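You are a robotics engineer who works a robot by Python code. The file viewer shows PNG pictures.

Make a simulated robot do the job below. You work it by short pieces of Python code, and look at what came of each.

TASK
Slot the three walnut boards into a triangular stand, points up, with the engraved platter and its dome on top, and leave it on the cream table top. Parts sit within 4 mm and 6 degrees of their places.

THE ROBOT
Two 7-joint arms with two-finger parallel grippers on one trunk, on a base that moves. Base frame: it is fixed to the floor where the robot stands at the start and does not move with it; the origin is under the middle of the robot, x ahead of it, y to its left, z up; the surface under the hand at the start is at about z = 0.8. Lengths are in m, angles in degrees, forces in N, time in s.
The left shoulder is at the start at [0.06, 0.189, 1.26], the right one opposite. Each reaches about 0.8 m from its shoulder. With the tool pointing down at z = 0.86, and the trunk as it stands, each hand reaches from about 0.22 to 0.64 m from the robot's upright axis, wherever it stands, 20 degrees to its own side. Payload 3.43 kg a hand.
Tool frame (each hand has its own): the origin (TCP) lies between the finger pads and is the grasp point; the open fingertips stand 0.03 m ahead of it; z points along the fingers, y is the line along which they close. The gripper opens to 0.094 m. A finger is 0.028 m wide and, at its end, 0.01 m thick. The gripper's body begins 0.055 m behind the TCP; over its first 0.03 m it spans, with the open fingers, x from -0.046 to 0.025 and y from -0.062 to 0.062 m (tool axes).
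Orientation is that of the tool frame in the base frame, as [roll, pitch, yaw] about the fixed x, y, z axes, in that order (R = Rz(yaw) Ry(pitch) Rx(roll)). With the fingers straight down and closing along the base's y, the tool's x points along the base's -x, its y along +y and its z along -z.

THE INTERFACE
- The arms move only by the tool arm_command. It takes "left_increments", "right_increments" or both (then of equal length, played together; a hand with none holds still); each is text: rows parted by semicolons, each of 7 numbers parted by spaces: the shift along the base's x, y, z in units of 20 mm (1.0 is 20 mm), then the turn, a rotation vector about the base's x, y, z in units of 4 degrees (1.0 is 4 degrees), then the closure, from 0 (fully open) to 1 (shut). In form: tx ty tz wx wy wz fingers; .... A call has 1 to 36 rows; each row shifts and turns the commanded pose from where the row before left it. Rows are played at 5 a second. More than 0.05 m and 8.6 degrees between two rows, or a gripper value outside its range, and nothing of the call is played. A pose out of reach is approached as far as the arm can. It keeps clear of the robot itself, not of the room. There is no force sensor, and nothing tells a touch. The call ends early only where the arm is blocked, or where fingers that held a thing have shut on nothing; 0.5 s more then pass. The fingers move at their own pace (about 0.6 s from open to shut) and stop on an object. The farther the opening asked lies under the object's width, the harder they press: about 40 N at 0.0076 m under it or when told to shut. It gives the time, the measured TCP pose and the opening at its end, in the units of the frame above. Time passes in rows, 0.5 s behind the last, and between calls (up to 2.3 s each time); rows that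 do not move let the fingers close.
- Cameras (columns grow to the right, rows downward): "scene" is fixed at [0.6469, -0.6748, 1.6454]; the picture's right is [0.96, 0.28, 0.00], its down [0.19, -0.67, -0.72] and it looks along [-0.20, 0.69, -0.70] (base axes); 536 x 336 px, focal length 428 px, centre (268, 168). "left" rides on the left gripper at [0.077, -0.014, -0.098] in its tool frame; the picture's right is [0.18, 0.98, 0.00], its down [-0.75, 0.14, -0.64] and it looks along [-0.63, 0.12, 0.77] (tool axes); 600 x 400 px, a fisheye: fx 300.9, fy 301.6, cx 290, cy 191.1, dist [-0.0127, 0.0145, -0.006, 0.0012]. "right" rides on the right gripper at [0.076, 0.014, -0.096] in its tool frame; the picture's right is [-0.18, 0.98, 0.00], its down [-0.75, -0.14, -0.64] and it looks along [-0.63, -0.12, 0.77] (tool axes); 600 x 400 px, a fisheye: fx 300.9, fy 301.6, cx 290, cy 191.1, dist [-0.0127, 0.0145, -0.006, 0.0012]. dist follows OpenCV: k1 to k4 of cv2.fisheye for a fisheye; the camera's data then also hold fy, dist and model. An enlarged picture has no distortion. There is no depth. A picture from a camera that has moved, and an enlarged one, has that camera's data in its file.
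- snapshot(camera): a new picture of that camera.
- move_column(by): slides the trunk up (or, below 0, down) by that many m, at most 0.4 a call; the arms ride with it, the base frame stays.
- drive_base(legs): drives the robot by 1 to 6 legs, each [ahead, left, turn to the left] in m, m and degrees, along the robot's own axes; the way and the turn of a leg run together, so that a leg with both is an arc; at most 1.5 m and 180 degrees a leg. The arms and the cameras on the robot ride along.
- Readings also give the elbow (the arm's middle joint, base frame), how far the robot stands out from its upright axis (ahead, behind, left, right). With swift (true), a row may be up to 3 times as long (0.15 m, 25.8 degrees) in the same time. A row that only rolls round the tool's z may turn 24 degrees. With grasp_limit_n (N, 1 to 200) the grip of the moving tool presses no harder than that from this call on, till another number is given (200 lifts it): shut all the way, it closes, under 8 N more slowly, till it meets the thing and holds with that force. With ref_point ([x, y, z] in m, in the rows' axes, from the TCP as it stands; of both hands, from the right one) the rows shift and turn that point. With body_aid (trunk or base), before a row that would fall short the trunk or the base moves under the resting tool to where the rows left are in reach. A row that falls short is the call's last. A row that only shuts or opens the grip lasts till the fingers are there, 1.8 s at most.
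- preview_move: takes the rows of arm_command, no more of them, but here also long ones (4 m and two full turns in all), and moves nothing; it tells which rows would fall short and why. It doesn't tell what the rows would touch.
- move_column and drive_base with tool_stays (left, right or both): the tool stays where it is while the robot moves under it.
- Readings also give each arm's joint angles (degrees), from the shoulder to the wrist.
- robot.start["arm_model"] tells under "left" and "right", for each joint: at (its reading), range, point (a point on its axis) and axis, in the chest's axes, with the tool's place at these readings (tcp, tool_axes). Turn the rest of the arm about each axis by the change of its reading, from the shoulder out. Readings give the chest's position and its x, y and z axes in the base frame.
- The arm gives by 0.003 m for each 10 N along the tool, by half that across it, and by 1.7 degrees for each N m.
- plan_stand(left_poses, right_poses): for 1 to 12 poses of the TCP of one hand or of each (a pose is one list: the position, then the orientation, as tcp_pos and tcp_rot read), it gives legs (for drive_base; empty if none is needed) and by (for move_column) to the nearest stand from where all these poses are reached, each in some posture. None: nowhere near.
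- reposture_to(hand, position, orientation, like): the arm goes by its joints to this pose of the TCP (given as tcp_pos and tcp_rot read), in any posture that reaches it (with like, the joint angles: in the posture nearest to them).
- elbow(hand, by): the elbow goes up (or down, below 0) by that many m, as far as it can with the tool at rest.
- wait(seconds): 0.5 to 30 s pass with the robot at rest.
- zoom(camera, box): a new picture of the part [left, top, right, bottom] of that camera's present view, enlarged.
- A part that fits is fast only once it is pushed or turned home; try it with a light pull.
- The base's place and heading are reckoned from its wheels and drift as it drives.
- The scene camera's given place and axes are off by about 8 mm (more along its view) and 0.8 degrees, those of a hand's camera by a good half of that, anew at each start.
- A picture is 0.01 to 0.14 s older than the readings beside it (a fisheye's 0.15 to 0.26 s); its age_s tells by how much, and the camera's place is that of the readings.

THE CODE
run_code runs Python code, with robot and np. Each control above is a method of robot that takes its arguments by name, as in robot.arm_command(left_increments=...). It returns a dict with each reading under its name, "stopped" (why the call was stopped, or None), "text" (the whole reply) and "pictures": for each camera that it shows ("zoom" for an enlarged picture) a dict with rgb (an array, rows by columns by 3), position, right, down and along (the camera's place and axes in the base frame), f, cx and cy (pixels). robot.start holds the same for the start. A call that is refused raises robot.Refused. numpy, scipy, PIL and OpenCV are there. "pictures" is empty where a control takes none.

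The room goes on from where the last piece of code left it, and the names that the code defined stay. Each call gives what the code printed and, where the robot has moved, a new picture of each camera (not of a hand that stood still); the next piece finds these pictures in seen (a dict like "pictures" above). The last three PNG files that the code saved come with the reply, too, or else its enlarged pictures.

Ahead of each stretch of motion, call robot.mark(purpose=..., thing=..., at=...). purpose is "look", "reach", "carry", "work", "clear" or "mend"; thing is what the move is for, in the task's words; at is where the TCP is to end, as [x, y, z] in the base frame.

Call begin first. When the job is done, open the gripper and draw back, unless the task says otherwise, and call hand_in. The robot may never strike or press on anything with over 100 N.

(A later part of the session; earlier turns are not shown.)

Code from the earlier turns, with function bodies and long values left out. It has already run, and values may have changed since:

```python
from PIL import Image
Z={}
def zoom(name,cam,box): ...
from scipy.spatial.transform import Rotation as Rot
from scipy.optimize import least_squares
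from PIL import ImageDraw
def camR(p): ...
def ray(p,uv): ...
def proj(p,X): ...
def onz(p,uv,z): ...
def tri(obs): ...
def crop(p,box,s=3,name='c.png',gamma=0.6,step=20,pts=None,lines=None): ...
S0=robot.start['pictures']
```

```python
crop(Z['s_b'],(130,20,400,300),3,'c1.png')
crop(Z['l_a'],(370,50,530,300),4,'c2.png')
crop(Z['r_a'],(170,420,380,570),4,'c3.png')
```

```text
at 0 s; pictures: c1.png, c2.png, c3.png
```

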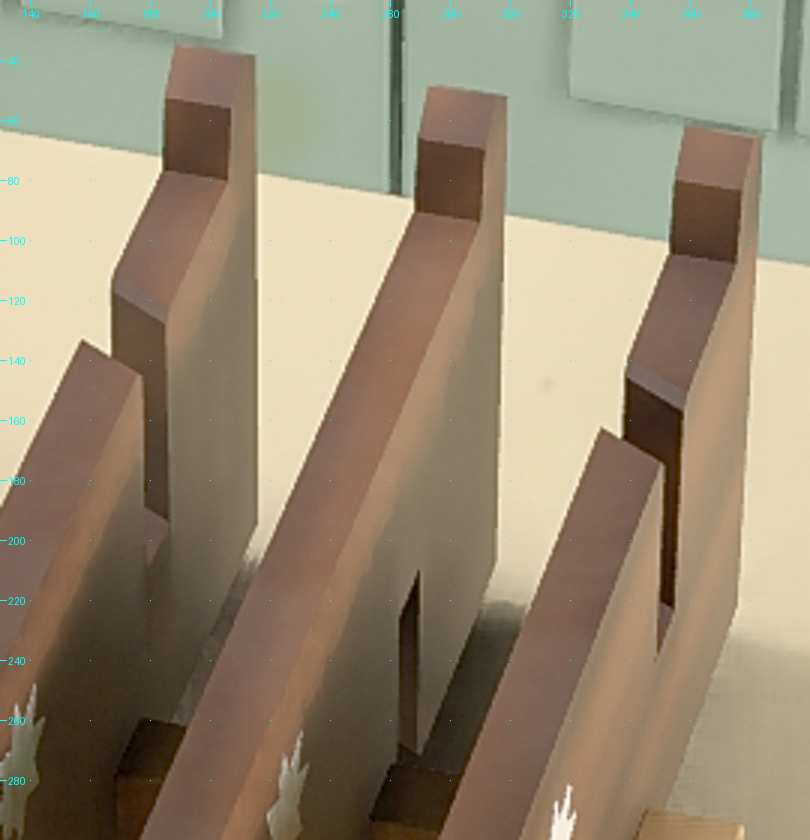

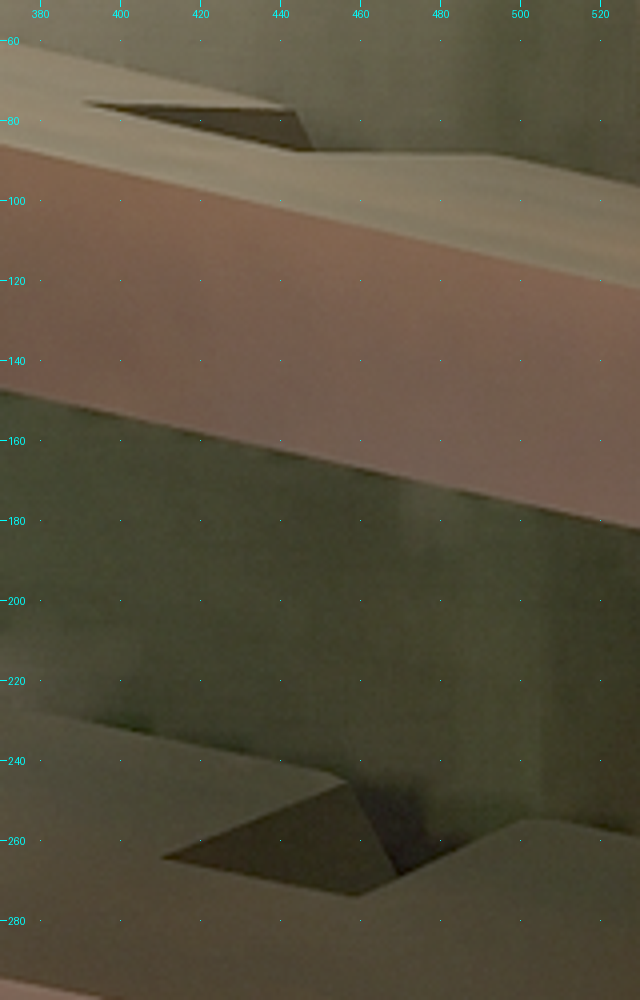

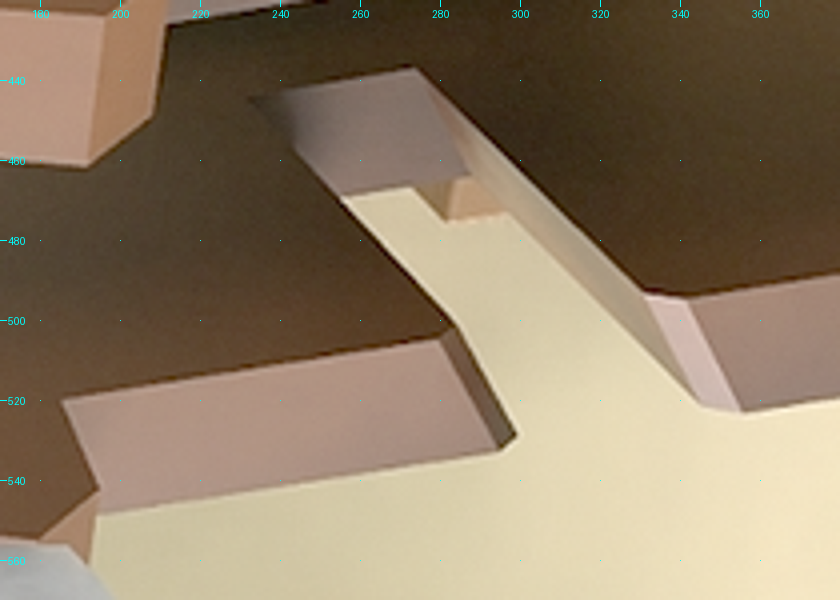

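```python
def parse(txt):
    out=[]
    for ln in txt.strip().split('\n'):
        h,r=ln.split(':'); img,b=h.split()
        for it in r.split(';'):
            k,f,u,v=it.split(); out.append((img,b[:-1],1 if b[-1]=='+' else -1,k,f,float(u),float(v)))
    return out
OBS=parse('''
l_a A-: so n 40 17; so f 60.3 87.7; ap n 66.7 25.7; ap f 85.3 97.3; si n 120.3 35.3; si f 137 103.7; tb n 167.3 40; tb f 181.3 105; bot n 279.3 38.3; bof n 390.5 75.8; bow n 444 77.5; bif n 445 87.8
l_a B-: so n 110 257.7; so f 125.3 311.7; ap n 133.7 268.7; ap f 148.7 323; si n 179.7 271; si f 192.7 323.7; tb n 217.7 264.3; tb f 229.3 315; bot n 305.3 212.3; bof n 410 264.5; bif n 459.3 274.3; bow n 457.5 245
l_a C-: so n 163.7 443.7; so f 175.7 485.7; ap n 186 455.7; ap f 197.7 499; si n 225 454; si f 235.3 495.7; tb n 257.7 440.3; tb f 266.3 481; bot n 329.3 357; oc n 363.7 459; oc f 393.7 503; ow n 375.3 458.3; ow f 404 501.7; of n 427.3 417.7; if n 471.7 425.7; iw n 425.3 467.7; iw f 453.3 510.7; ic f 459 514.3; ic n 431 470.7
l_b A+: so n 488.5 171.5; so f 463 230.5; ap n 461 167.5; ap f 436 228.5; si n 421 156; si f 397 216; tb n 393.5 144.5; tb f 371.5 202; oc n 269 116; oc f 223 169.5; ow n 257.5 112.5; ow f 212 166; of n 222 90; if n 169 77.5; iw n 196.5 99; iw f 151.5 153; ic n 188 97.5; ic f 143 152; bot n 355.5 108.5
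l_b B+: so n 400 375.5; so f 379.5 422; ap n 373.5 376; ap f 353.5 424.5; si n 339.5 363; si f 320.5 410.5; tb n 317.5 344.5; tb f 300 390; bot n 298.5 269
l_b C+: so n 328.7 538.7; so f 312.3 576.7; ap n 303.3 543; ap f 287.3 582; si n 273.3 529; si f 258.7 567.3; tb n 256.3 506; tb f 242 543.3; oc n 154.3 487.7; oc f 120 522.3; ow n 146 483.3; ow f 111.7 518; of n 128.7 426.3; if n 83.7 418; iw n 95.3 474.3; iw f 61 509.3; ic f 55 511; ic n 89 475.7; bot n 251 404.3
r_a A-: bot n 65.7 176; bot f 64 212.3; so n 173.3 266.3; so f 169.3 311; ap n 217 266.7; ap f 211.3 312.3; si n 235.3 255; si f 229.7 300; tb n 223.3 238.3; bof n 273.3 176.3; bif n 323 166.7; biw n 263.7 137.7
r_a B-: bot n 60.7 305.7; bot f 59 336.7; so n 157.3 421; so f 153.7 457.7; ap n 196.3 423.7; ap f 192.3 461.7; si n 213 412.3; si f 208 449.3; tb n 202.3 391.7; bif n 296.7 312.7
r_a C-: bot n 56 418.3; bot f 54.7 445.7; tb n 185.8 520.3; si n 195 542.3; oc n 279.8 504.8; oc f 295 532.5; ow n 284.3 501.3; ow f 299.3 529; of n 231.8 444.5; if n 274 436.8; iw n 331 493.3; ic n 341.8 494.5; iw f 345 521.3; ic f 355.5 523
s_a A-: so n 94.3 106; so f 120 110.3; bot n 108 264.3; bot f 132.7 269
s_a B-: so n 192 125.3; so f 219 130; bot n 199.3 283.7; bot f 224.7 288.3
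s_a C-: so n 292 144.3; so f 319 149; bot n 293 303; bot f 319 308; ic n 333 64.3; ic f 361.7 59; iw n 331.3 70.3; iw f 360 65.3; of f 352 153.3; oc n 321 92.3; oc f 351 87
s_b A+: si n 185.3 52.7; si f 207 55.7; tb n 184.3 77; tb f 206 80; ap n 188.3 35; ow n 167.3 116.7; ow f 185 127.7; bot f 215.7 194.3
s_b B+: si n 269.3 66.3; si f 291.7 69.3; tb n 268.3 90.3; tb f 290.3 93.7; ap n 272.7 48.7; bot f 295.3 207.7; bof f 270 209.7
s_b C+: si n 355 80; si f 377.3 83; tb n 353.3 104.3; tb f 375.7 107.3; ap n 358 61.7; ow n 338.7 145; ow f 357.3 156.3
''')
GK=['L','T','H','Hs','Ha','wp','s','wu','c','cz','ft','fb','k']
G0=dict(L=.29,T=.012,H=.088,Hs=.1,Ha=.106,wp=.018,s=.165,wu=.017,c=.003,cz=.003,ft=.044,fb=.044,k=.57735)
def bpt(g,sg,k,f):
    v=-g['T']/2 if f=='n' else (g['T']/2 if f=='f' else 0.)
    e=g['L']/2; m=g['s']/2-v*g['k']; h=g['wu']/2
    u,w={'bot':(e,0),'so':(e,g['Hs']),'ap':(e-g['wp']/2,g['Ha']),'si':(e-g['wp'],g['Hs']),'tb':(e-g['wp'],g['H']),
     'oc':(m+h+g['c'],g['H']),'ow':(m+h,g['H']-g['cz']),'of':(m+h,g['ft']),'if':(m-h,g['ft']),'iw':(m-h,g['H']-g['cz']),'ic':(m-h-g['c'],g['H']),
     'boc':(m+h+g['c'],0),'bow':(m+h,g['cz']),'bof':(m+h,g['fb']),'bif':(m-h,g['fb']),'biw':(m-h,g['cz']),'bic':(m-h-g['c'],0)}[k]
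    return np.array([v,sg*u,w])
def corr(p,d):
    R=camR(p); R2=R@Rot.from_rotvec(d[3:]).as_matrix(); q=dict(p)
    q['position']=np.array(p['position'])+R@d[:3]; q['right'],q['down'],q['along']=R2.T; return q
def Rof(rpy): return Rot.from_euler('xyz',rpy,degrees=True).as_matrix()
st=robot.start
TL=(np.array(st['left_tcp_pos']),Rof(st['left_tcp_rot'])); TR=(np.array(st['right_tcp_pos']),Rof(st['right_tcp_rot']))
for nm,T in (('left',TL),('right',TR)):
    p=S0[nm]; print(nm,T[1].T@(p['position']-T[0]),'\n',(T[1].T@camR(p)).T)
FO=[('lf1',TL,1,-1,422,81),('lf1',TL,-1,-1,424,270),('lf2',TL,1,1,154,84),('lf2',TL,-1,1,80,238),
    ('rf1',TR,1,-1,411,76),('rf1',TR,-1,-1,477,223),('rf2',TR,1,1,103,101),('rf2',TR,-1,1,100,277),
    ('sf2',TR,1,1,296,117),('sf2',TR,-1,1,365,128),('sf',TL,-1,1,449,43)]
for n,T,a,b,u,v in FO:
    o,d=ray(Z[n],(u,v)); o=T[1].T@(o-T[0]); d=T[1].T@d; print(n,a,b,o+d*(0.03-o[2])/d[2])
def unpack(x):
    g=dict(zip(GK,x[:13])); D={'l':x[13:19],'r':x[19:25],'s':x[25:31]}; P={b:x[31+6*i:37+6*i] for i,b in enumerate('ABC')}; return g,D,P,x[49:52]
def res(x):
    g,D,P,F=unpack(x); r=[]
    C={n:corr(Z[n],D[n[0]]) for n in set([o[0] for o in OBS]+[o[0] for o in FO])}
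    RB={b:Rot.from_rotvec(P[b][3:]).as_matrix() for b in P}
    for img,b,sg,k,f,u,v in OBS:
        r+=list((proj(C[img],P[b][:3]+RB[b]@bpt(g,sg,k,f))[0]-(u,v))/0.7)
    for n,T,a,b,u,v in FO:
        r+=list((proj(C[n],T[0]+T[1]@(F*[a,b,1]))[0]-(u,v))/2.5)
    for c in 'lr': r+=list(D[c][:3]/0.003)+list(D[c][3:]/np.radians(.35))
    r+=list(D['s'][:3]/[.006,.006,.01])+list(D['s'][3:]/np.radians(.6))
    r+=list((F-[.0135,.0475,.03])/[.001,.0007,.001])
    return np.array(r)
x0=np.r_[[G0[k] for k in GK],np.zeros(18),[.365,.165,.808,0,0,0],[.41,.165,.808,0,0,0],[.455,.165,.808,0,0,0],[.0135,.0475,.03]]
sol=least_squares(res,x0,loss='soft_l1',x_scale=0.001)
g,D,P,F=unpack(sol.x); sd=np.sqrt(np.diag(np.linalg.inv(sol.jac.T@sol.jac)))
print({k:round(v*1000,2) for k,v in g.items()}); print(sd[:13]*1000)
for c in D: print(c,D[c][:3]*1000,np.degrees(D[c][3:]))
for b in P: print(b,P[b][:3],np.degrees(P[b][3:]))
print(sd[31:37]*1000,F,np.sqrt(np.mean(sol.fun[:2*len(OBS)]**2))*.7, sol.fun[2*len(OBS):])
```

```text
left [ 0.0772 -0.0133 -0.0982] 
 [[ 0.1849  0.9828  0.0002]
 [-0.7523  0.1417 -0.6434]
 [-0.6323  0.1188  0.7655]]
right [ 0.0749  0.0139 -0.0981] 
 [[-0.1826  0.9832  0.0035]
 [-0.7542 -0.1378 -0.6421]
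 [-0.6308 -0.1199  0.7666]]
lf1 1 -1 [ 0.0118 -0.0451  0.03  ]
lf1 -1 -1 [-0.016  -0.0453  0.03  ]
lf2 1 1 [0.0111 0.0504 0.03  ]
lf2 -1 1 [-0.0161  0.0501  0.03  ]
rf1 1 -1 [ 0.0053 -0.0465  0.03  ]
rf1 -1 -1 [-0.0202 -0.0465  0.03  ]
rf2 1 1 [0.0057 0.0448 0.03  ]
rf2 -1 1 [-0.0219  0.0448  0.03  ]
sf2 1 1 [0.0178 0.0431 0.03  ]
sf2 -1 1 [-0.0089  0.0443  0.03  ]
sf -1 1 [-0.008   0.0489  0.03  ]
{'L': np.float64(290.78), 'T': np.float64(11.94), 'H': np.float64(89.18), 'Hs': np.float64(103.92), 'Ha': np.float64(109.22), 'wp': np.float64(17.02), 's': np.float64(169.56), 'wu': np.float64(14.54), 'c': np.float64(2.31), 'cz': np.float64(1.72), 'ft': np.float64(44.49), 'fb': np.float64(44.61), 'k': np.float64(572.71)}
[0.4827 0.0433 0.2778 0.2959 0.319  0.1411 0.2926 0.0807 0.0699 0.1386 0.2832 0.2971 6.1979]
l [-2.9056 -1.7093 -0.672 ] [ 0.207   0.3456 -0.177 ]
r [ -0.3149  -5.2254 -10.8477] [ 0.0113 -0.0655 -0.1037]
s [ 3.0331 -3.4877  5.9568] [-0.1507  0.0894  0.2037]
A [0.3627 0.168  0.8076] [-0.0106 -0.1957  0.3543]
B [0.4074 0.1683 0.8077] [-0.0266 -0.1486  0.3699]
C [0.4523 0.1686 0.808 ] [-0.0659 -0.2059  0.3597]
[1.0036 0.4954 1.4092 2.2825 3.8674 1.4263] [0.0136 0.0474 0.03  ] 1.228511726657203 [ 0.0037  0.1609 -0.0309 -0.4603  0.0187 -0.3432  0.0337  0.4401 -0.2531 -0.4964  0.3487  1.1528 -0.0711  0.8495 -0.061  -2.1024 -0.1353 -0.7789  0.0856
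  0.1393 -0.093   0.304  -0.9685 -0.5698 -0.224   0.5914  0.9874 -0.5056 -0.105  -1.7418 -3.6159  0.0322 -0.187  -0.2964  0.5055 -0.5813  0.5957 -0.2511
  0.149   0.3396  0.1434 -0.0803  0.033 ]
at 0 s; pictures: none, as the robot has not moved
```

```python
print({k:v for k,v in st.items() if k not in('pictures','arm_model','text')})
CH=(np.array(st['chest position']),np.array(st['chest axes']).T); AM=st['arm_model']; TR0=st['trunk travel left (down, up)'][1]
def fkq(h,q,dz=0,full=False):
    m=AM[h]; pts=[CH[0]+CH[1]@np.array(p) for p in m['point']]; ax=[CH[1]@np.array(a) for a in m['axis']]
    R=np.eye(3); t=np.zeros(3); J=[]
    for p,a,d in zip(pts,ax,np.array(q)-m['at']):
        J.append(R@p+t+[0,0,dz])
        Ri=Rot.from_rotvec(a/np.linalg.norm(a)*np.radians(d)).as_matrix(); t=t+R@(p-Ri@p); R=R@Ri
    U,_,Vt=np.linalg.svd(R@CH[1]@np.array(m['tool_axes']).T)
    out=(R@(CH[0]+CH[1]@np.array(m['tcp']))+t+[0,0,dz],U@Vt)
    return (out,J) if full else out
def fk(h,r): return fkq(h,r[h+'_joint angles'],TR0-r['trunk travel left (down, up)'][1])
TL=fkq('left',AM['left']['at']); TR=fkq('right',AM['right']['at']); print(TL,TR)
def mount0(h):
    s=1 if h=='left' else -1
    M=np.array([[s*.1838,.983,0],[-.7544,s*.1403,-.6413],[-.6302,s*.1187,.7673]]).T;U,_,Vt=np.linalg.svd(M)
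    return np.array([.0758,-s*.014,-.0972]),U@Vt
def handcam(p,h,T,d):
    t,R=mount0(h); q=dict(p); q['position']=T[0]+T[1]@t; q['right'],q['down'],q['along']=(T[1]@R).T; return corr(q,d)
for n in Z:
    if n[0]=='l': Z[n]['hand']='left';Z[n]['T']=TL
    if n[0]=='r': Z[n]['hand']='right';Z[n]['T']=TR
def cal(p,DD=None):
    DD=DD or D
    return handcam(p,p['hand'],p['T'],DD[p['hand'][0]]) if 'hand' in p else corr(p,DD['s'])
FO=[(n,TL if (n[0]=='l' or n=='sf') else TR,a,b,u,v) for n,T,a,b,u,v in FO]
def res(x):
    g,D,P,F=unpack(x); r=[]
    C={n:cal(Z[n],D) for n in set([o[0] for o in OBS]+[o[0] for o in FO])}
    RB={b:Rot.from_rotvec(P[b][3:]).as_matrix() for b in P}
    for img,b,sg,k,f,u,v in OBS:
        r+=list((proj(C[img],P[b][:3]+RB[b]@bpt(g,sg,k,f))[0]-(u,v))/0.7)
    for n,T,a,b,u,v in FO:
        r+=list((proj(C[n],T[0]+T[1]@(F*[a,b,1]))[0]-(u,v))/2.5)
    for c in 'lr': r+=list(D[c][:3]/[0.004,.004,.007])+list(D[c][3:]/np.radians(.35))
    r+=list(D['s'][:3]/[.006,.006,.012])+list(D['s'][3:]/np.radians(.6))
    r+=list((F-[.0135,.0475,.03])/[.001,.0007,.001])
    for b in P: r+=list(P[b][3:5]/np.radians([.1,.3]))
    return np.array(r)
sol=least_squares(res,sol.x,loss='soft_l1',x_scale=0.001)
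g,D,P,F=unpack(sol.x); sd=np.sqrt(np.diag(np.linalg.inv(sol.jac.T@sol.jac)))
print({k:round(float(v)*1000,2) for k,v in g.items()})
for c in D: print(c,D[c][:3]*1000,np.degrees(D[c][3:]))
for b in P: print(b,P[b][:3],np.degrees(P[b][3:]))
rr=sol.fun[:2*len(OBS)].reshape(-1,2)*.7
for o,r in zip(OBS,rr):
    if np.hypot(*r)>1.8: print(o,r)
```

```text
{'stopped': None, 'clock': 0.0, 'left_tcp_pos': [0.4135, 0.2114, 1.0725], 'left_tcp_rot': [180.0, -0.2, 179.9], 'left_finger_gap': 0.0938, 'left_joint angles': [3.7, 22.0, 21.1, 108.4, 0.0, 28.5, -3.7], 'left_elbow': [0.2529, 0.2003, 1.4993], 'right_tcp_pos': [0.3321, -0.1091, 1.1065], 'right_tcp_rot': [179.9, 0.0, 179.9], 'right_finger_gap': 0.094, 'right_joint angles': [-16.2, 11.5, 15.2, 127.7, 0.0, 25.6, 16.2], 'right_elbow': [0.1903, -0.1495, 1.5391], 'trunk travel left (down, up)': [-0.832, 0.158], 'robot x, y, heading': [-0.0013, 0.0008, -0.1], 'stands out': [0.46, 0.23, 0.274, 0.27], 'chest position': [0.0019, 0.0006, 1.26], 'chest axes': [[1.0, 0.0, -0.0013], [0.0, 1.0, -0.0003], [0.0013, 0.0003, 1.0]]}
(array([0.4124, 0.2116, 1.0737]), array([[-1.    ,  0.0001,  0.0004],
       [ 0.0001,  1.    ,  0.0001],
       [-0.0004,  0.0001, -1.    ]])) (array([ 0.3311, -0.1101,  1.1083]), array([[-1.    , -0.    ,  0.0004],
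       [-0.    ,  1.    , -0.0001],
       [-0.0004, -0.0001, -1.    ]]))
{'L': 291.86, 'T': 11.98, 'H': 89.52, 'Hs': 104.31, 'Ha': 109.63, 'wp': 17.09, 's': 170.18, 'wu': 14.59, 'c': 2.32, 'cz': 1.73, 'ft': 44.67, 'fb': 44.78, 'k': 572.82}
l [-2.1465 -1.0033 -3.0321] [ 0.3876  0.4001 -0.1938]
r [ -0.3882  -3.4969 -11.524 ] [ 0.1199 -0.0984 -0.1894]
s [ 4.2444 -3.2397  1.4622] [-0.1005 -0.0421  0.2284]
A [0.3608 0.1681 0.8083] [ 0.0062 -0.0688  0.4295]
B [0.4058 0.1684 0.8083] [-0.0069 -0.0233  0.4465]
C [0.4508 0.1688 0.8086] [-0.0406 -0.0795  0.4391]
('l_a', 'A', -1, 'si', 'n', 120.3, 35.3) [5.016  1.1984]
('l_a', 'A', -1, 'si', 'f', 137.0, 103.7) [5.3963 1.9309]
('l_a', 'A', -1, 'tb', 'n', 167.3, 40.0) [-2.1814 -0.5581]
('l_a', 'A', -1, 'bot', 'n', 279.3, 38.3) [-2.3377  0.2496]
('l_a', 'B', -1, 'si', 'n', 179.7, 271.0) [3.8592 1.3182]
('l_a', 'B', -1, 'si', 'f', 192.7, 323.7) [3.9936 1.6289]
('l_a', 'B', -1, 'tb', 'n', 217.7, 264.3) [-1.9898 -0.9479]
('l_a', 'B', -1, 'tb', 'f', 229.3, 315.0) [-2.0721 -0.863 ]
('l_a', 'C', -1, 'si', 'n', 225.0, 454.0) [3.6133 1.284 ]
('l_a', 'C', -1, 'si', 'f', 235.3, 495.7) [3.6958 1.5776]
('l_a', 'C', -1, 'tb', 'n', 257.7, 440.3) [-2.3364 -0.9538]
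('l_a', 'C', -1, 'tb', 'f', 266.3, 481.0) [-1.7362 -0.9974]
('l_b', 'A', 1, 'si', 'n', 421.0, 156.0) [-4.3017 -0.428 ]
('l_b', 'A', 1, 'si', 'f', 397.0, 216.0) [-3.9705 -0.301 ]
('l_b', 'A', 1, 'tb', 'n', 393.5, 144.5) [1.9758 0.167 ]
('l_b', 'A', 1, 'tb', 'f', 371.5, 202.0) [2.0636 0.3169]
('l_b', 'B', 1, 'si', 'n', 339.5, 363.0) [-4.6274 -0.1992]
('l_b', 'B', 1, 'si', 'f', 320.5, 410.5) [-4.3942 -0.0081]
('l_b', 'B', 1, 'tb', 'n', 317.5, 344.5) [ 1.9378 -0.4274]
('l_b', 'B', 1, 'tb', 'f', 300.0, 390.0) [1.8815 0.2805]
('l_b', 'C', 1, 'si', 'n', 273.3, 529.0) [-3.1719  0.079 ]
('l_b', 'C', 1, 'si', 'f', 258.7, 567.3) [-3.8397  0.561 ]
('l_b', 'C', 1, 'tb', 'n', 256.3, 506.0) [ 2.3438 -0.2962]
('l_b', 'C', 1, 'tb', 'f', 242.0, 543.3) [2.2423 0.2934]
('r_a', 'A', -1, 'ap', 'n', 217.0, 266.7) [-2.1261 -0.0078]
('r_a', 'A', -1, 'ap', 'f', 211.3, 312.3) [-2.2489 -0.7083]
('r_a', 'A', -1, 'si', 'n', 235.3, 255.0) [ 4.932  -0.5508]
('r_a', 'A', -1, 'si', 'f', 229.7, 300.0) [ 4.1153 -0.8028]
('r_a', 'A', -1, 'tb', 'n', 223.3, 238.3) [-4.6773  0.5971]
('r_a', 'B', -1, 'ap', 'n', 196.3, 423.7) [-1.9788  0.4824]
('r_a', 'B', -1, 'ap', 'f', 192.3, 461.7) [-2.7921 -0.3901]
('r_a', 'B', -1, 'si', 'n', 213.0, 412.3) [ 4.5753 -0.8044]
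('r_a', 'B', -1, 'si', 'f', 208.0, 449.3) [ 4.2599 -0.7302]
('r_a', 'B', -1, 'tb', 'n', 202.3, 391.7) [-3.6522  0.042 ]
('r_a', 'C', -1, 'tb', 'n', 185.8, 520.3) [-3.0602 -0.1275]
('r_a', 'C', -1, 'si', 'n', 195.0, 542.3) [4.6114 0.2553]
at 0 s; pictures: none, as the robot has not moved
```

```python
GK=['L','T','H','Hs','Ha','wp','s','wu','c','cz','ft','fb','k','wp2','wa','Hs2']; NG=len(GK)
def bpt(g,sg,k,f):
    v=-g['T']/2 if f=='n' else (g['T']/2 if f=='f' else 0.)
    e=g['L']/2; m=g['s']/2-v*g['k']; h=g['wu']/2
    u,w={'bot':(e,0),'so':(e,g['Hs']),'ap':(e-g['wa'],g['Ha']),'si':(e-g['wp2'],g['Hs2']),'tb':(e-g['wp'],g['H']),
     'oc':(m+h+g['c'],g['H']),'ow':(m+h,g['H']-g['cz']),'of':(m+h,g['ft']),'if':(m-h,g['ft']),'iw':(m-h,g['H']-g['cz']),'ic':(m-h-g['c'],g['H']),
     'boc':(m+h+g['c'],0),'bow':(m+h,g['cz']),'bof':(m+h,g['fb']),'bif':(m-h,g['fb']),'biw':(m-h,g['cz']),'bic':(m-h-g['c'],0)}[k]
    return np.array([v,sg*u,w])
def unpack(x):
    g=dict(zip(GK,x[:NG])); x=x[NG:]; D={'l':x[0:6],'r':x[6:12],'s':x[12:18]}; P={b:x[18+6*i:24+6*i] for i,b in enumerate('ABC')}; return g,D,P,x[36:39]
sol=least_squares(res,np.r_[sol.x[:13],.016,.008,.104,sol.x[13:]],loss='soft_l1',x_scale=0.001)
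g,D,P,F=unpack(sol.x); sd=np.sqrt(np.diag(np.linalg.inv(sol.jac.T@sol.jac)))
print({k:round(float(v)*1000,2) for k,v in g.items()})
for c in D: print(c,D[c][:3]*1000,np.degrees(D[c][3:]))
for b in P: print(b,P[b][:3],np.degrees(P[b][3:]))
rr=sol.fun[:2*len(OBS)].reshape(-1,2)*.7; print(np.sqrt((rr**2).mean()),F,sol.fun[2*len(OBS):])
for o,r in zip(OBS,rr):
    if np.hypot(*r)>1.5: print(o,r)
p=zoom('l_p','left',[0,0,110,140]); p['hand']='left';p['T']=TL
p=zoom('r_p1','right',[235,160,290,205]); p['hand']='right';p['T']=TR
p=zoom('r_p2','right',[305,90,360,145]); p['hand']='right';p['T']=TR
```

```text
{'L': 291.8, 'T': 11.94, 'H': 89.98, 'Hs': 103.91, 'Ha': 109.95, 'wp': 17.96, 's': 169.93, 'wu': 14.56, 'c': 2.31, 'cz': 1.99, 'ft': 44.86, 'fb': 44.71, 'k': 574.25, 'wp2': 16.02, 'wa': 8.96, 'Hs2': 103.88}
l [-2.1423 -1.0334 -2.9   ] [ 0.3835  0.3963 -0.183 ]
r [ -0.5294  -3.4733 -11.5601] [ 0.1139 -0.0534 -0.1756]
s [ 4.149  -2.6102  1.7224] [-0.0578 -0.0392  0.2236]
A [0.3609 0.1681 0.8086] [-0.0052 -0.0728  0.4206]
B [0.4058 0.1685 0.8086] [-0.0129 -0.0406  0.4401]
C [0.4508 0.1689 0.8087] [-0.0106 -0.1006  0.4433]
0.35802294720606725 [0.0137 0.0477 0.03  ] [ 0.1252  0.2162 -0.0001 -0.3493 -0.1504 -0.5156  0.0908  0.3936 -0.2782 -0.2866  0.2687  1.376  -0.0777  0.6473 -0.0149 -2.3413 -0.0894 -0.7752  0.0997
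  0.0709  0.0001  0.4587 -0.5356 -0.2584 -0.4143  1.0958  1.1324 -0.5228 -0.1323 -0.8683 -1.6514  0.3255 -0.1526 -0.5018  0.6915 -0.435   0.1435 -0.0963
 -0.0653  0.3726  0.1772  0.2243  0.0297 -0.052  -0.2427 -0.1285 -0.1354 -0.1059 -0.3352]
('l_a', 'A', -1, 'bot', 'n', 279.3, 38.3) [-2.9894  0.0575]
l_p (600, 600, 3) {'position': [0.3366, 0.1982, 1.171], 'right': [-0.1832, 0.9831, 0.0004], 'down': [0.7548, 0.1404, 0.6408], 'along': [0.6298, 0.1177, -0.7677], 'f': 307.9, 'cx': 660.2, 'cy': 660.2, 'age_s': 0.222}
r_p1 (600, 600, 3) {'position': [0.2572, -0.0952, 1.2046], 'right': [0.1843, 0.9829, -0.0017], 'down': [0.7539, -0.1402, 0.6418], 'along': [0.6306, -0.1197, -0.7669], 'f': 2238.2, 'cx': 507.3, 'cy': 364.8, 'age_s': 0.196}
r_p2 (600, 600, 3) {'position': [0.2572, -0.0952, 1.2046], 'right': [0.1843, 0.9829, -0.0017], 'down': [0.7539, -0.1402, 0.6418], 'along': [0.6306, -0.1197, -0.7669], 'f': 2238.2, 'cx': -33.2, 'cy': 870.3, 'age_s': 0.196}
at 0 s; pictures: 023_zoom.png, 024_zoom.png, 025_zoom.png
```

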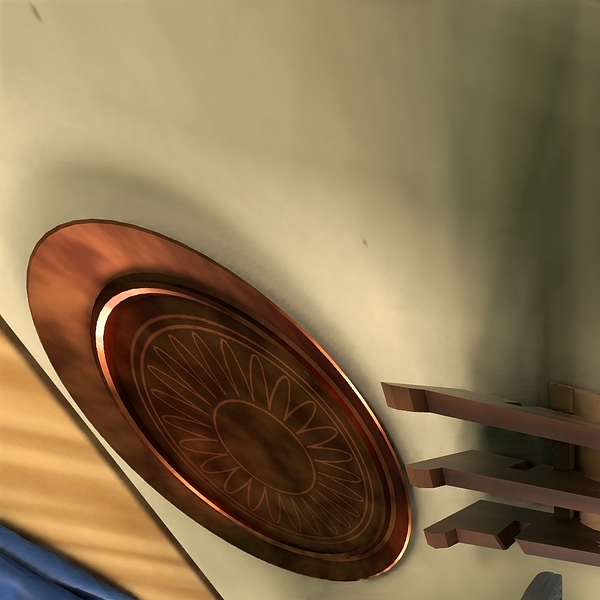

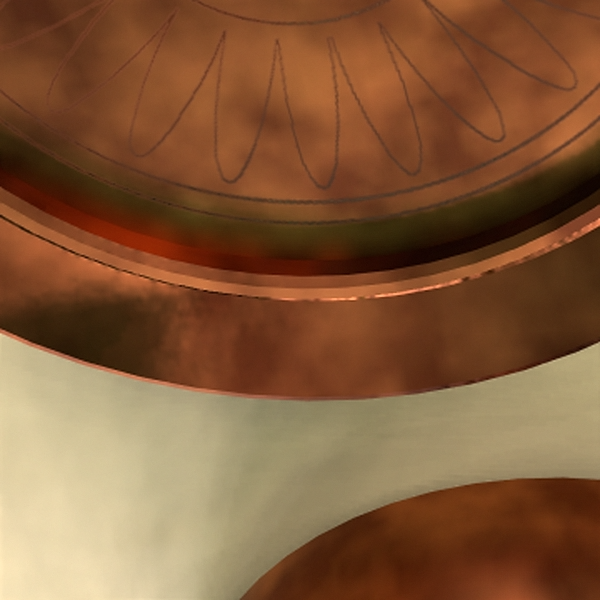

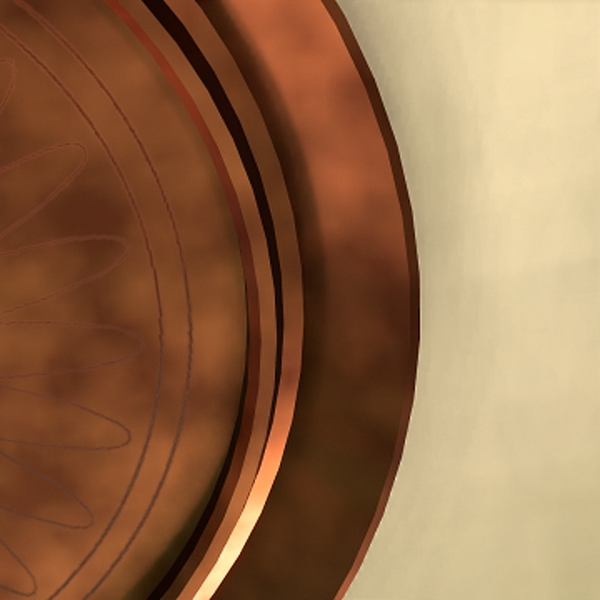

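```python
from scipy.ndimage import map_coordinates, gaussian_filter
from scipy.optimize import minimize
def samp(img,uv): return np.stack([map_coordinates(img[...,c],[uv[:,1]-.5,uv[:,0]-.5],order=1,mode='nearest') for c in range(3)],-1)
TH=np.linspace(0,2*np.pi,240,endpoint=False)
def circ(c,r,z,th=TH): return np.c_[c[0]+r*np.cos(th),c[1]+r*np.sin(th),np.full(len(th),z)]
def escore(p,img,c,r,z,d=0.8):
    a=proj(p,circ(c,r,z)); t=np.roll(a,-1,0)-np.roll(a,1,0); n=np.c_[t[:,1],-t[:,0]]; n/=np.linalg.norm(n,axis=1)[:,None]
    return np.mean(np.sqrt(np.linalg.norm(samp(img,a+d*n)-samp(img,a-d*n),axis=1)))
V=[cal(Z[n]) for n in('r_c','sp1','l_p')]
pts={0:[(296,90),(65,295),(550,320),(330,539)],1:[(272,16),(94,180),(441,158),(262,319)],2:[(90,219),(27,285),(350,581)]}
def rs(x): return [np.linalg.norm(onz(V[i],uv,x[3])[:2]-x[:2])-x[2] for i in pts for uv in pts[i]]
s=least_squares(rs,[.44,-.19,.13,.82]); print(s.x,np.array(s.fun)*1000)
IM=[gaussian_filter(np.sqrt(v['rgb']/255.),(.7,.7,0)) for v in V]
s2=minimize(lambda x:-sum(escore(v,im,x[:2],x[2],x[3]) for v,im in zip(V,IM)),s.x,method='Nelder-Mead',options=dict(initial_simplex=np.r_[[s.x],s.x+np.eye(4)*.0005],xatol=1e-5)); print(s2.x)
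PC=s2.x[:2]
rs_=np.arange(.03,.14,.00025); zs=np.arange(.795,.84,.0005)
Ms=[np.array([[escore(v,im,PC,r,z) for r in rs_] for z in zs[::-1]]) for v,im in zip(V,IM)]
M=np.vstack([(m-m.min())/(m.max()-m.min()) for m in Ms+[sum(Ms)]])
I=Image.fromarray((M*255).astype(np.uint8)).resize((M.shape[1]*2,M.shape[0]*3)).convert('RGB'); d=ImageDraw.Draw(I)
for r in range(40,140,10): d.text(((r-30)*8,0),str(r),fill='red'); d.line([((r-30)*8,0),((r-30)*8,I.size[1])],fill=(90,0,0))
for k in range(4):
    for z in (800,810,820,830): y=(k*len(zs)+len(zs)-.5-(z-795)*2)*3; d.line([(0,y),(I.size[0],y)],fill=(90,0,0)); d.text((0,y),str(z),fill='red')
I.save('c1.png')
crop(Z['l_a'],(0,60,200,600),2,'c2.png',step=0)
crop(Z['sp2'],(0,0,420,336),2,'c3.png',step=0)
```

```text
[ 0.4412 -0.1784  0.1327  0.816 ] [ 0.2069 -0.4361 -0.0361  0.5677  0.2371 -0.0484 -0.6161  0.4951 -0.0402 -0.1312 -0.1986]
[ 0.4414 -0.1786  0.1328  0.8159]
at 0 s; pictures: c1.png, c2.png, c3.png
```

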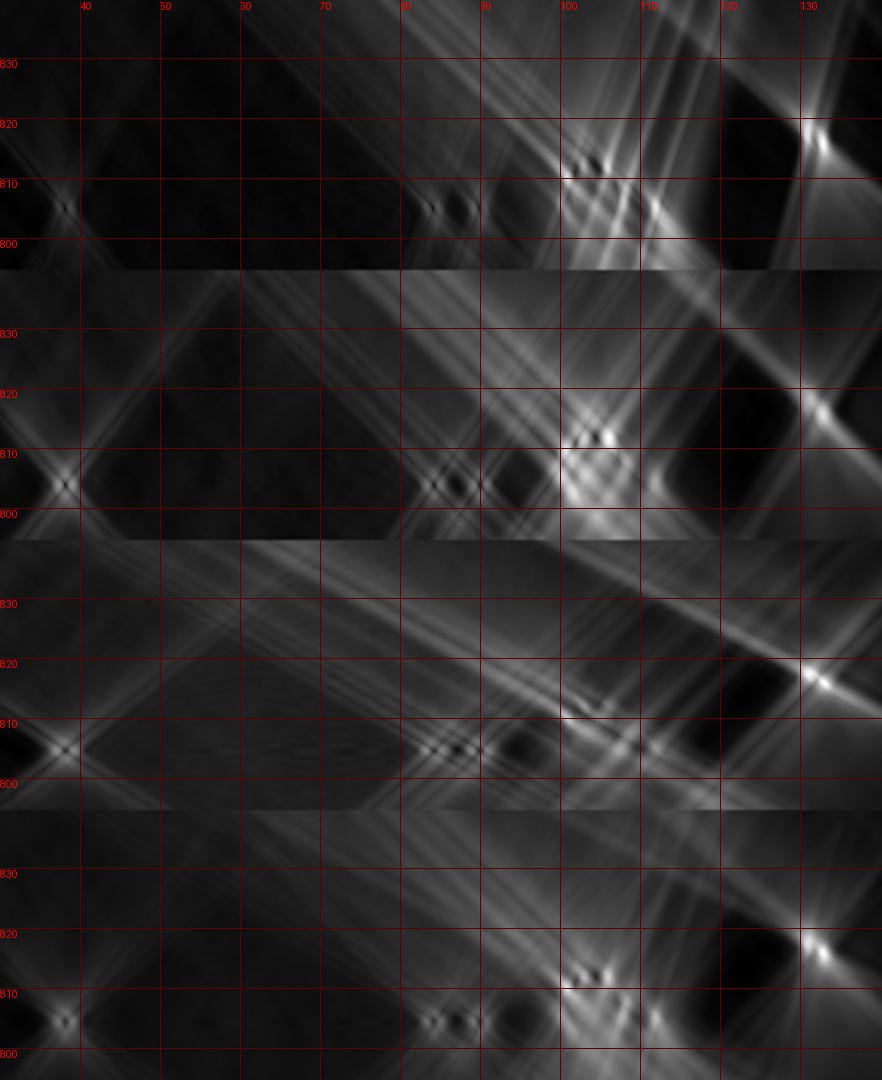

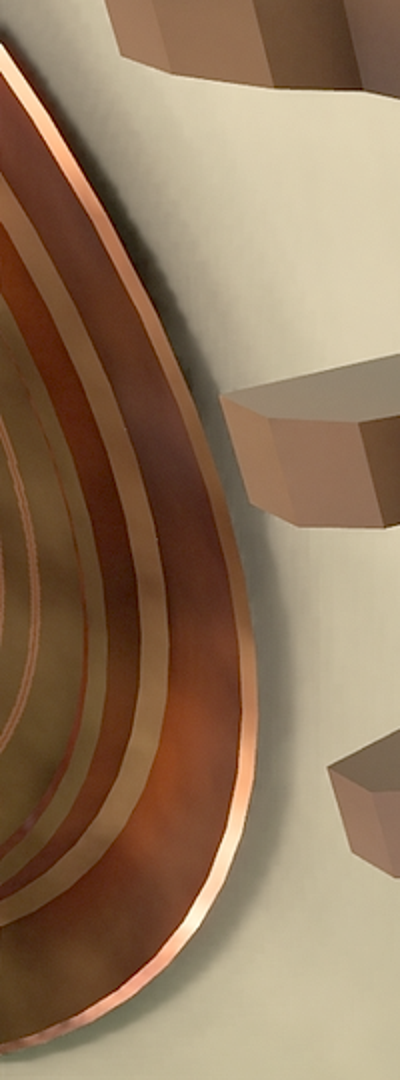

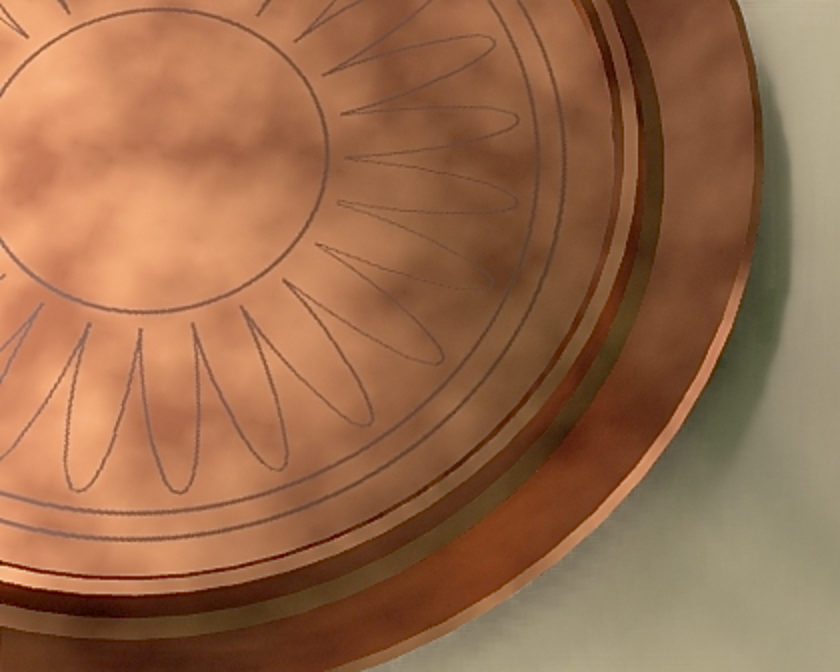

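```python
print('rack',onz(cal(Z['s_a']),(398,204),.8005),onz(cal(Z['r_a']),(303,62),.806))
p=zoom('l_r','left',[190,0,340,110]); p['hand']='left';p['T']=TL
zoom('s_r','scene',[270,140,310,195])
RD=np.diag([-1.,1,-1])
def Rz(a): return Rot.from_euler('z',a,degrees=True).as_matrix()
def Ry(a): return Rot.from_euler('y',a,degrees=True).as_matrix()
CMD={'left':[TL[0].copy(),TL[1].copy(),0.],'right':[TR[0].copy(),TR[1].copy(),0.]}
def clo(gap): return float(np.clip(1-gap/0.094,0,1))
def dense(start,wps,vmax,wmax,blend):
    # wps: (pos,R,closure); gives a finely sampled path with rounded corners, and its length in rows at full speed
    K=[start]+[list(w) for w in wps]; Ps=[];Rv=[];Cs=[];R0=start[1]
    for a,b in zip(K[:-1],K[1:]):
        rv=Rot.from_matrix(b[1]@a[1].T).as_rotvec(); n=max(2,int(50*max(np.linalg.norm(np.array(b[0])-a[0])/vmax,np.degrees(np.linalg.norm(rv))/wmax)))
        for t in np.arange(n)/n:
            Ps.append((1-t)*np.array(a[0])+t*np.array(b[0])); Rv.append(Rot.from_matrix(Rot.from_rotvec(rv*t).as_matrix()@a[1]@R0.T).as_rotvec()); Cs.append((1-t)*a[2]+t*b[2])
    b=K[-1]; Ps.append(np.array(b[0]));Rv.append(Rot.from_matrix(b[1]@R0.T).as_rotvec());Cs.append(b[2])
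    X=np.c_[Ps,Rv,Cs]; m=max(1,int(50*blend))
    X=np.r_[np.repeat(X[:1],m-1,0),X,np.repeat(X[-1:],m-1,0)]
    X=np.stack([np.convolve(X[:,i],np.ones(m)/m,'valid') for i in range(7)],1)
    return X
def torows(X,n):
    t=np.linspace(0,len(X)-1,n+1); Y=np.stack([np.interp(t,np.arange(len(X)),X[:,i]) for i in range(7)],1); rows=[]
    for a,b in zip(Y[:-1],Y[1:]):
        w=(Rot.from_rotvec(b[3:6])*Rot.from_rotvec(a[3:6]).inv()).as_rotvec()
        rows.append(np.r_[(b[:3]-a[:3])/.02,np.degrees(w)/4,np.clip(b[6],0,1)])
    return rows
def txt(rows): return '; '.join(' '.join('%.4f'%v for v in r) for r in rows)
LAST=[st]
def report(r,hs):
    LAST[0]=r; print('t',r['clock'],'stopped',r['stopped'],'trunk',r['trunk travel left (down, up)'])
    for h in hs:
        p,R=fk(h,r); print(h,'cmd',CMD[h][0],'fk-cmd mm',(p-CMD[h][0])*1000,'rot',np.degrees(Rot.from_matrix(R@CMD[h][1].T).as_rotvec()),'read-cmd',(np.array(r[h+'_tcp_pos'])-CMD[h][0])*1000,np.degrees(Rot.from_matrix(Rof(r[h+'_tcp_rot'])@CMD[h][1].T).as_rotvec()),'gap',r[h+'_finger_gap'],r[h+'_joint angles'])
def go(left=None,right=None,vmax=.04,wmax=8.,blend=2.,grip=None,preview=False,**kw):
    W={h:w for h,w in (('left',left),('right',right)) if w is not None}
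    X={h:dense(CMD[h],w,vmax,wmax,blend) for h,w in W.items()}; n=int(np.ceil(max(len(x) for x in X.values())/50))
    rows={h:torows(X[h],n) for h in W}
    if grip is not None:
        for h in W: rows[h].append(np.r_[np.zeros(6),grip])
    a={h+'_increments':txt(rows[h]) for h in W}
    if preview: print(n,'rows',robot.preview_move(**a)['text']); return
    r=robot.arm_command(**a,**kw)
    for h,w in W.items(): CMD[h]=[np.array(w[-1][0],float),w[-1][1].copy(),w[-1][2] if grip is None else grip]
    print(n,'rows'); report(r,W)
    if r['stopped']: print(r['text'])
    return r
RC=Rz(90.44)@RD
go(left=[([.4508,.1689,1.0],RC,clo(.032)),([.4508,.1689,.965],RC,clo(.032))],preview=True)
```

```text
rack [0.475  0.1039 0.8005] [0.3358 0.098  0.806 ]
l_r (600, 600, 3) {'position': [0.3366, 0.1982, 1.171], 'right': [-0.1832, 0.9831, 0.0004], 'down': [0.7548, 0.1404, 0.6408], 'along': [0.6298, 0.1177, -0.7677], 'f': 997.8, 'cx': 404.6, 'cy': 823.6, 'age_s': 0.222}
s_r (336, 536, 3) {'position': [0.6469, -0.6748, 1.6454], 'right': [0.9607, 0.2777, 0.0], 'down': [0.194, -0.6711, -0.7155], 'along': [-0.1987, 0.6873, -0.6986], 'f': 2615.6, 'cx': 133.6, 'cy': 171.1, 'age_s': 0.11}
15 rows every row is in reach
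at 0 s; pictures: scene, 026_zoom.png, 027_zoom.png
```

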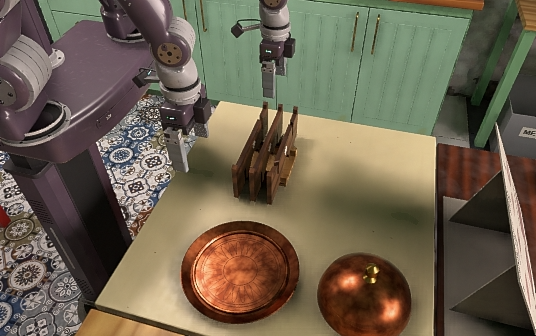

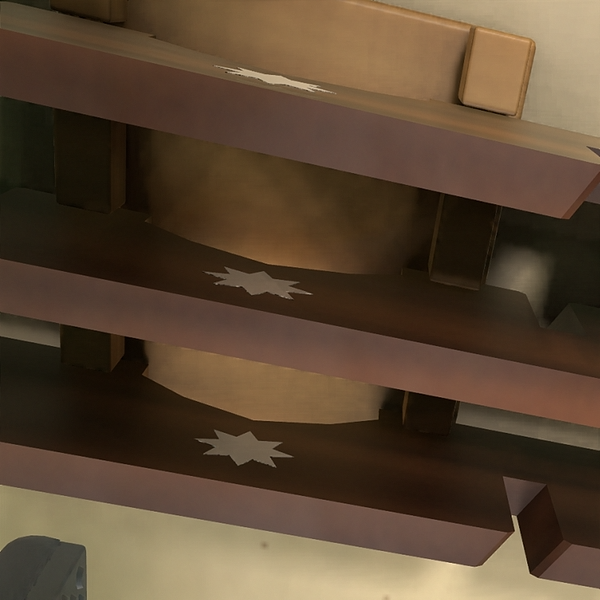

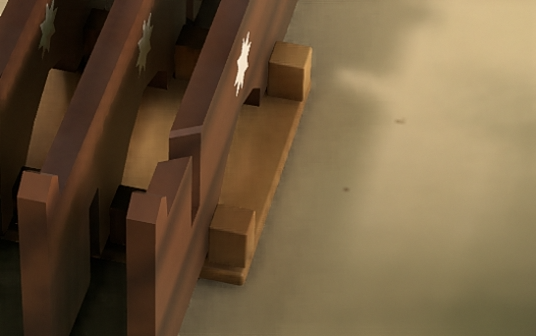

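```python
robot.mark(purpose='reach',thing='walnut board with two top slots',at=[.4508,.1689,.889])
r=go(left=[([.4508,.1689,1.0],RC,clo(.032)),([.4508,.1689,.965],RC,clo(.032))],wmax=8.4)
def shot(name,cam,box=None):
    p=robot.zoom(camera=cam,box=box)['pictures']['zoom'] if box else robot.snapshot(camera=cam)['pictures'][cam]
    if cam!='scene': p['hand']=cam; p['T']=fk(cam,LAST[0]); p['gap']=LAST[0][cam+'_finger_gap']
    p['state']=LAST[0]; Z[name]=p; return p
shot('l1','left',[150,0,450,280]); shot('s1','scene',[230,85,320,175])
```

```text
14 rows
t 4.0 stopped None trunk [-0.832, 0.158]
left cmd [0.4508 0.1689 0.965 ] fk-cmd mm [-1.3299 -0.9209  1.7596] rot [0.0052 0.0966 0.0629] read-cmd [ 0.1 -0.8 -0.1] [-0.0018  0.2     0.16  ] gap 0.0309 [-3.1, 41.1, 24.8, 93.7, 0.0, 20.5, 93.6]
at 4 s; pictures: scene, left, 031_zoom.png, 032_zoom.png
```

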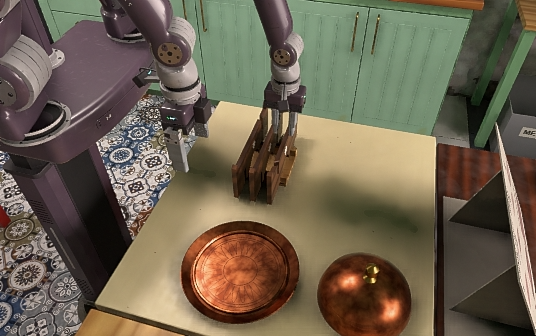

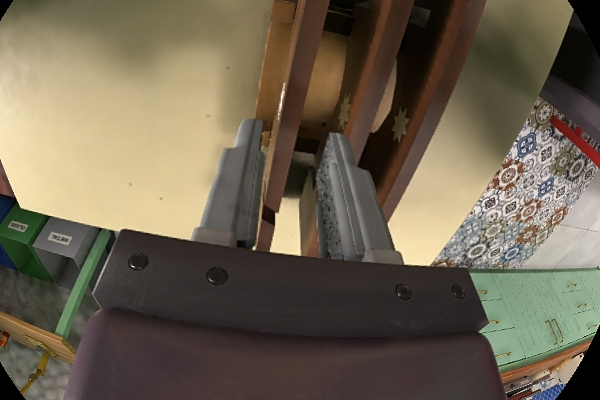

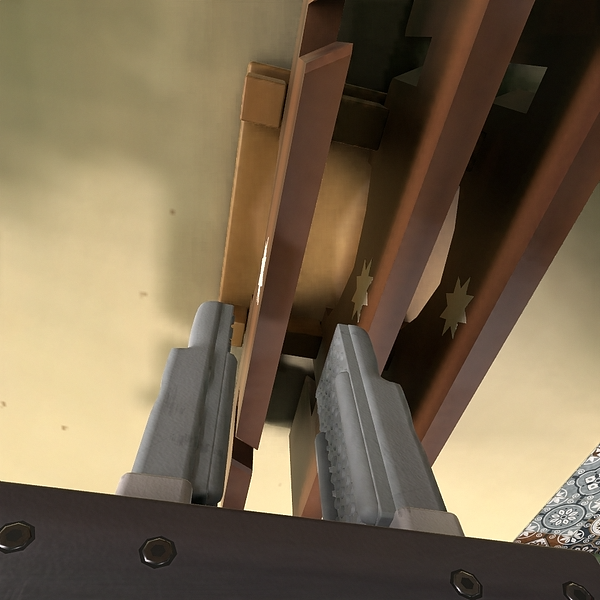

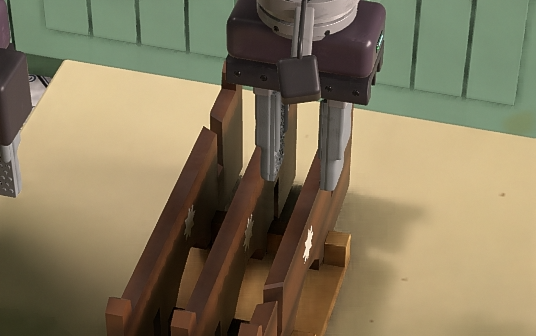

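```python
SL={'A':{-1:'b',1:'t'},'B':{-1:'b',1:'b'},'C':{-1:'t',1:'t'}}
def chains(b):
    # outline of a face from the arch on one side, over the top, to the arch on the other
    out=[]
    for sg in(-1,1):
        c=(['bic','biw','bif','bof','bow','boc'] if SL[b][sg]=='b' else ['bic'])+['bot','so','ap','si','tb']+(['oc','ow','of','if','iw','ic'] if SL[b][sg]=='t' else [])
        out+= [(sg,k) for k in (c if sg<0 else c[::-1])]
    return out
def edges(b):
    c=chains(b);E=[]
    for f in 'nf': E+=[(bpt(g,*a,f),bpt(g,*e,f)) for a,e in zip(c[:-1],c[1:])]
    E+=[(bpt(g,*a,'n'),bpt(g,*a,'f')) for a in c if not(a[1]=='bic' and SL[b][a[0]]=='t')]
    return E
def inside(b,X,e=0.00015):
    v,u,w=X[...,0],X[...,1],X[...,2]; au=np.abs(u); t=g['L']/2-au
    top=np.interp(t,[0,g['wa'],g['wp2'],g['wp']],[g['Hs'],g['Ha'],g['Hs2'],g['H']])
    m=(np.abs(v)<g['T']/2-e)&(t>e)&(w>e)&(w<top-e)
    for sg in(-1,1):
        d=np.abs(sg*u-(g['s']/2-v*g['k']))-g['wu']/2
        if SL[b][sg]=='t': m&=~((w>g['ft']-e)&(d<e+np.maximum(0,w-g['H']+g['cz'])*1.155))
        else: m&=~((w<g['fb']+e)&(d<e+np.maximum(0,g['cz']-w)*1.155))
    return m
def ingrip(X,gap):
    x,y,z=X[...,0],np.abs(X[...,1])-gap/2,X[...,2]
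    return ((np.abs(x)<.0165)&(y>-.001)&(y<np.where(z>.011,.0125,.021))&(z<.032)&(z>-.06))|((z<-.051)&(z>-.09)&(x>-.05)&(x<.03)&(np.abs(X[...,1])<.066))|((z<-.08)&(z>-.3)&(np.abs(x)<.045)&(np.abs(X[...,1])<.06))
def RP(P6): return Rot.from_rotvec(P6[3:]).as_matrix()
def visible(p,X,PP):
    o=np.array(p['position']); d=o-X; L=np.linalg.norm(d,axis=1); d/=L[:,None]
    ts=np.r_[np.arange(.0005,.02,.0007),np.arange(.02,.45,.002)]
    Y=X[:,None]+d[:,None]*ts[None,:,None]; ok=ts[None]<L[:,None]-.015; occ=np.zeros(len(X),bool)
    for b,P6 in PP.items(): occ|=(inside(b,(Y-P6[:3])@RP(P6))&ok).any(1)
    s=p.get('state',st)
    for h in('left','right'):
        T=fk(h,s); Yt=(Y-T[0])@T[1]; occ|=(ingrip(Yt,s[h+'_finger_gap'])&ok).any(1)
        if p.get('hand')!=h: occ|=((np.linalg.norm(Yt-[.085,0,-.11],axis=-1)<.04)&ok).any(1)
    uv=proj(p,X); H,W=p['rgb'].shape[:2]
    return ~occ&(uv[:,0]>6)&(uv[:,0]<W-6)&(uv[:,1]>6)&(uv[:,1]<H-6)&(((X-o)@np.array(p['along']))>0.02)
def esamples(b,step=.003):
    X=[];Tn=[]
    for a,e in edges(b):
        L=np.linalg.norm(e-a); n=max(1,int(L/(step if L>.03 else step/2)))
        for t in (np.arange(n)+.5)/n: X.append(a+t*(e-a)); Tn.append((e-a)/L)
    return np.array(X),np.array(Tn)
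def overlay(n,PP,name='c1.png',box=None,s=2,gamma=.6):
    p=cal(Z[n]); H,W=p['rgb'].shape[:2]; box=box or (0,0,W,H); crop(p,box,s,name,gamma,step=0); I=Image.open(name); d=ImageDraw.Draw(I)
    for b,P6 in PP.items():
        X=esamples(b,.002)[0]@RP(P6).T+P6[:3]
        for x,y in (proj(p,X[visible(p,X,PP)])-box[:2])*s: d.rectangle([x-.5,y-.5,x+.5,y+.5],fill={'A':'cyan','B':'yellow','C':'lime'}[b])
    I.save(name)
def match(n,b,PP,rng=4,thr=.012):
    p=cal(Z[n]); P6=PP[b]; Xl,Tl=esamples(b); X=Xl@RP(P6).T+P6[:3]; m=visible(p,X,PP); Xl,Tl,X=Xl[m],Tl[m],X[m]
    if not len(X): return Xl,np.zeros((0,2)),np.zeros((0,2))
    if 'sm' not in Z[n]: Z[n]['sm']=gaussian_filter((p['rgb']/255.)**.75,(.8,.8,0))
    im=Z[n]['sm']; a=proj(p,X); t=proj(p,X+Tl@RP(P6).T*1e-4)-a; t/=np.linalg.norm(t,axis=1)[:,None]; nn=np.c_[t[:,1],-t[:,0]]
    ds=np.arange(-rng,rng+.01,.25)
    S=np.stack([np.linalg.norm(sum(samp(im,a+(d+.5)*nn+k*t)-samp(im,a+(d-.5)*nn+k*t) for k in(-1.5,0,1.5))/3,axis=1) for d in ds],1)
    pk=np.zeros_like(S); pk[:,1:-1]=S[:,1:-1]*((S[:,1:-1]>=S[:,:-2])&(S[:,1:-1]>=S[:,2:]))
    i=(pk*np.exp(-.5*(ds/rng)**2)).argmax(1); ok=pk[np.arange(len(i)),i]>thr
    return Xl[ok],(a+ds[i][:,None]*nn)[ok],nn[ok]
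overlay('l1',P,'c1.png'); overlay('s1',P,'c2.png')
```

```text
at 4 s; pictures: c1.png, c2.png
```

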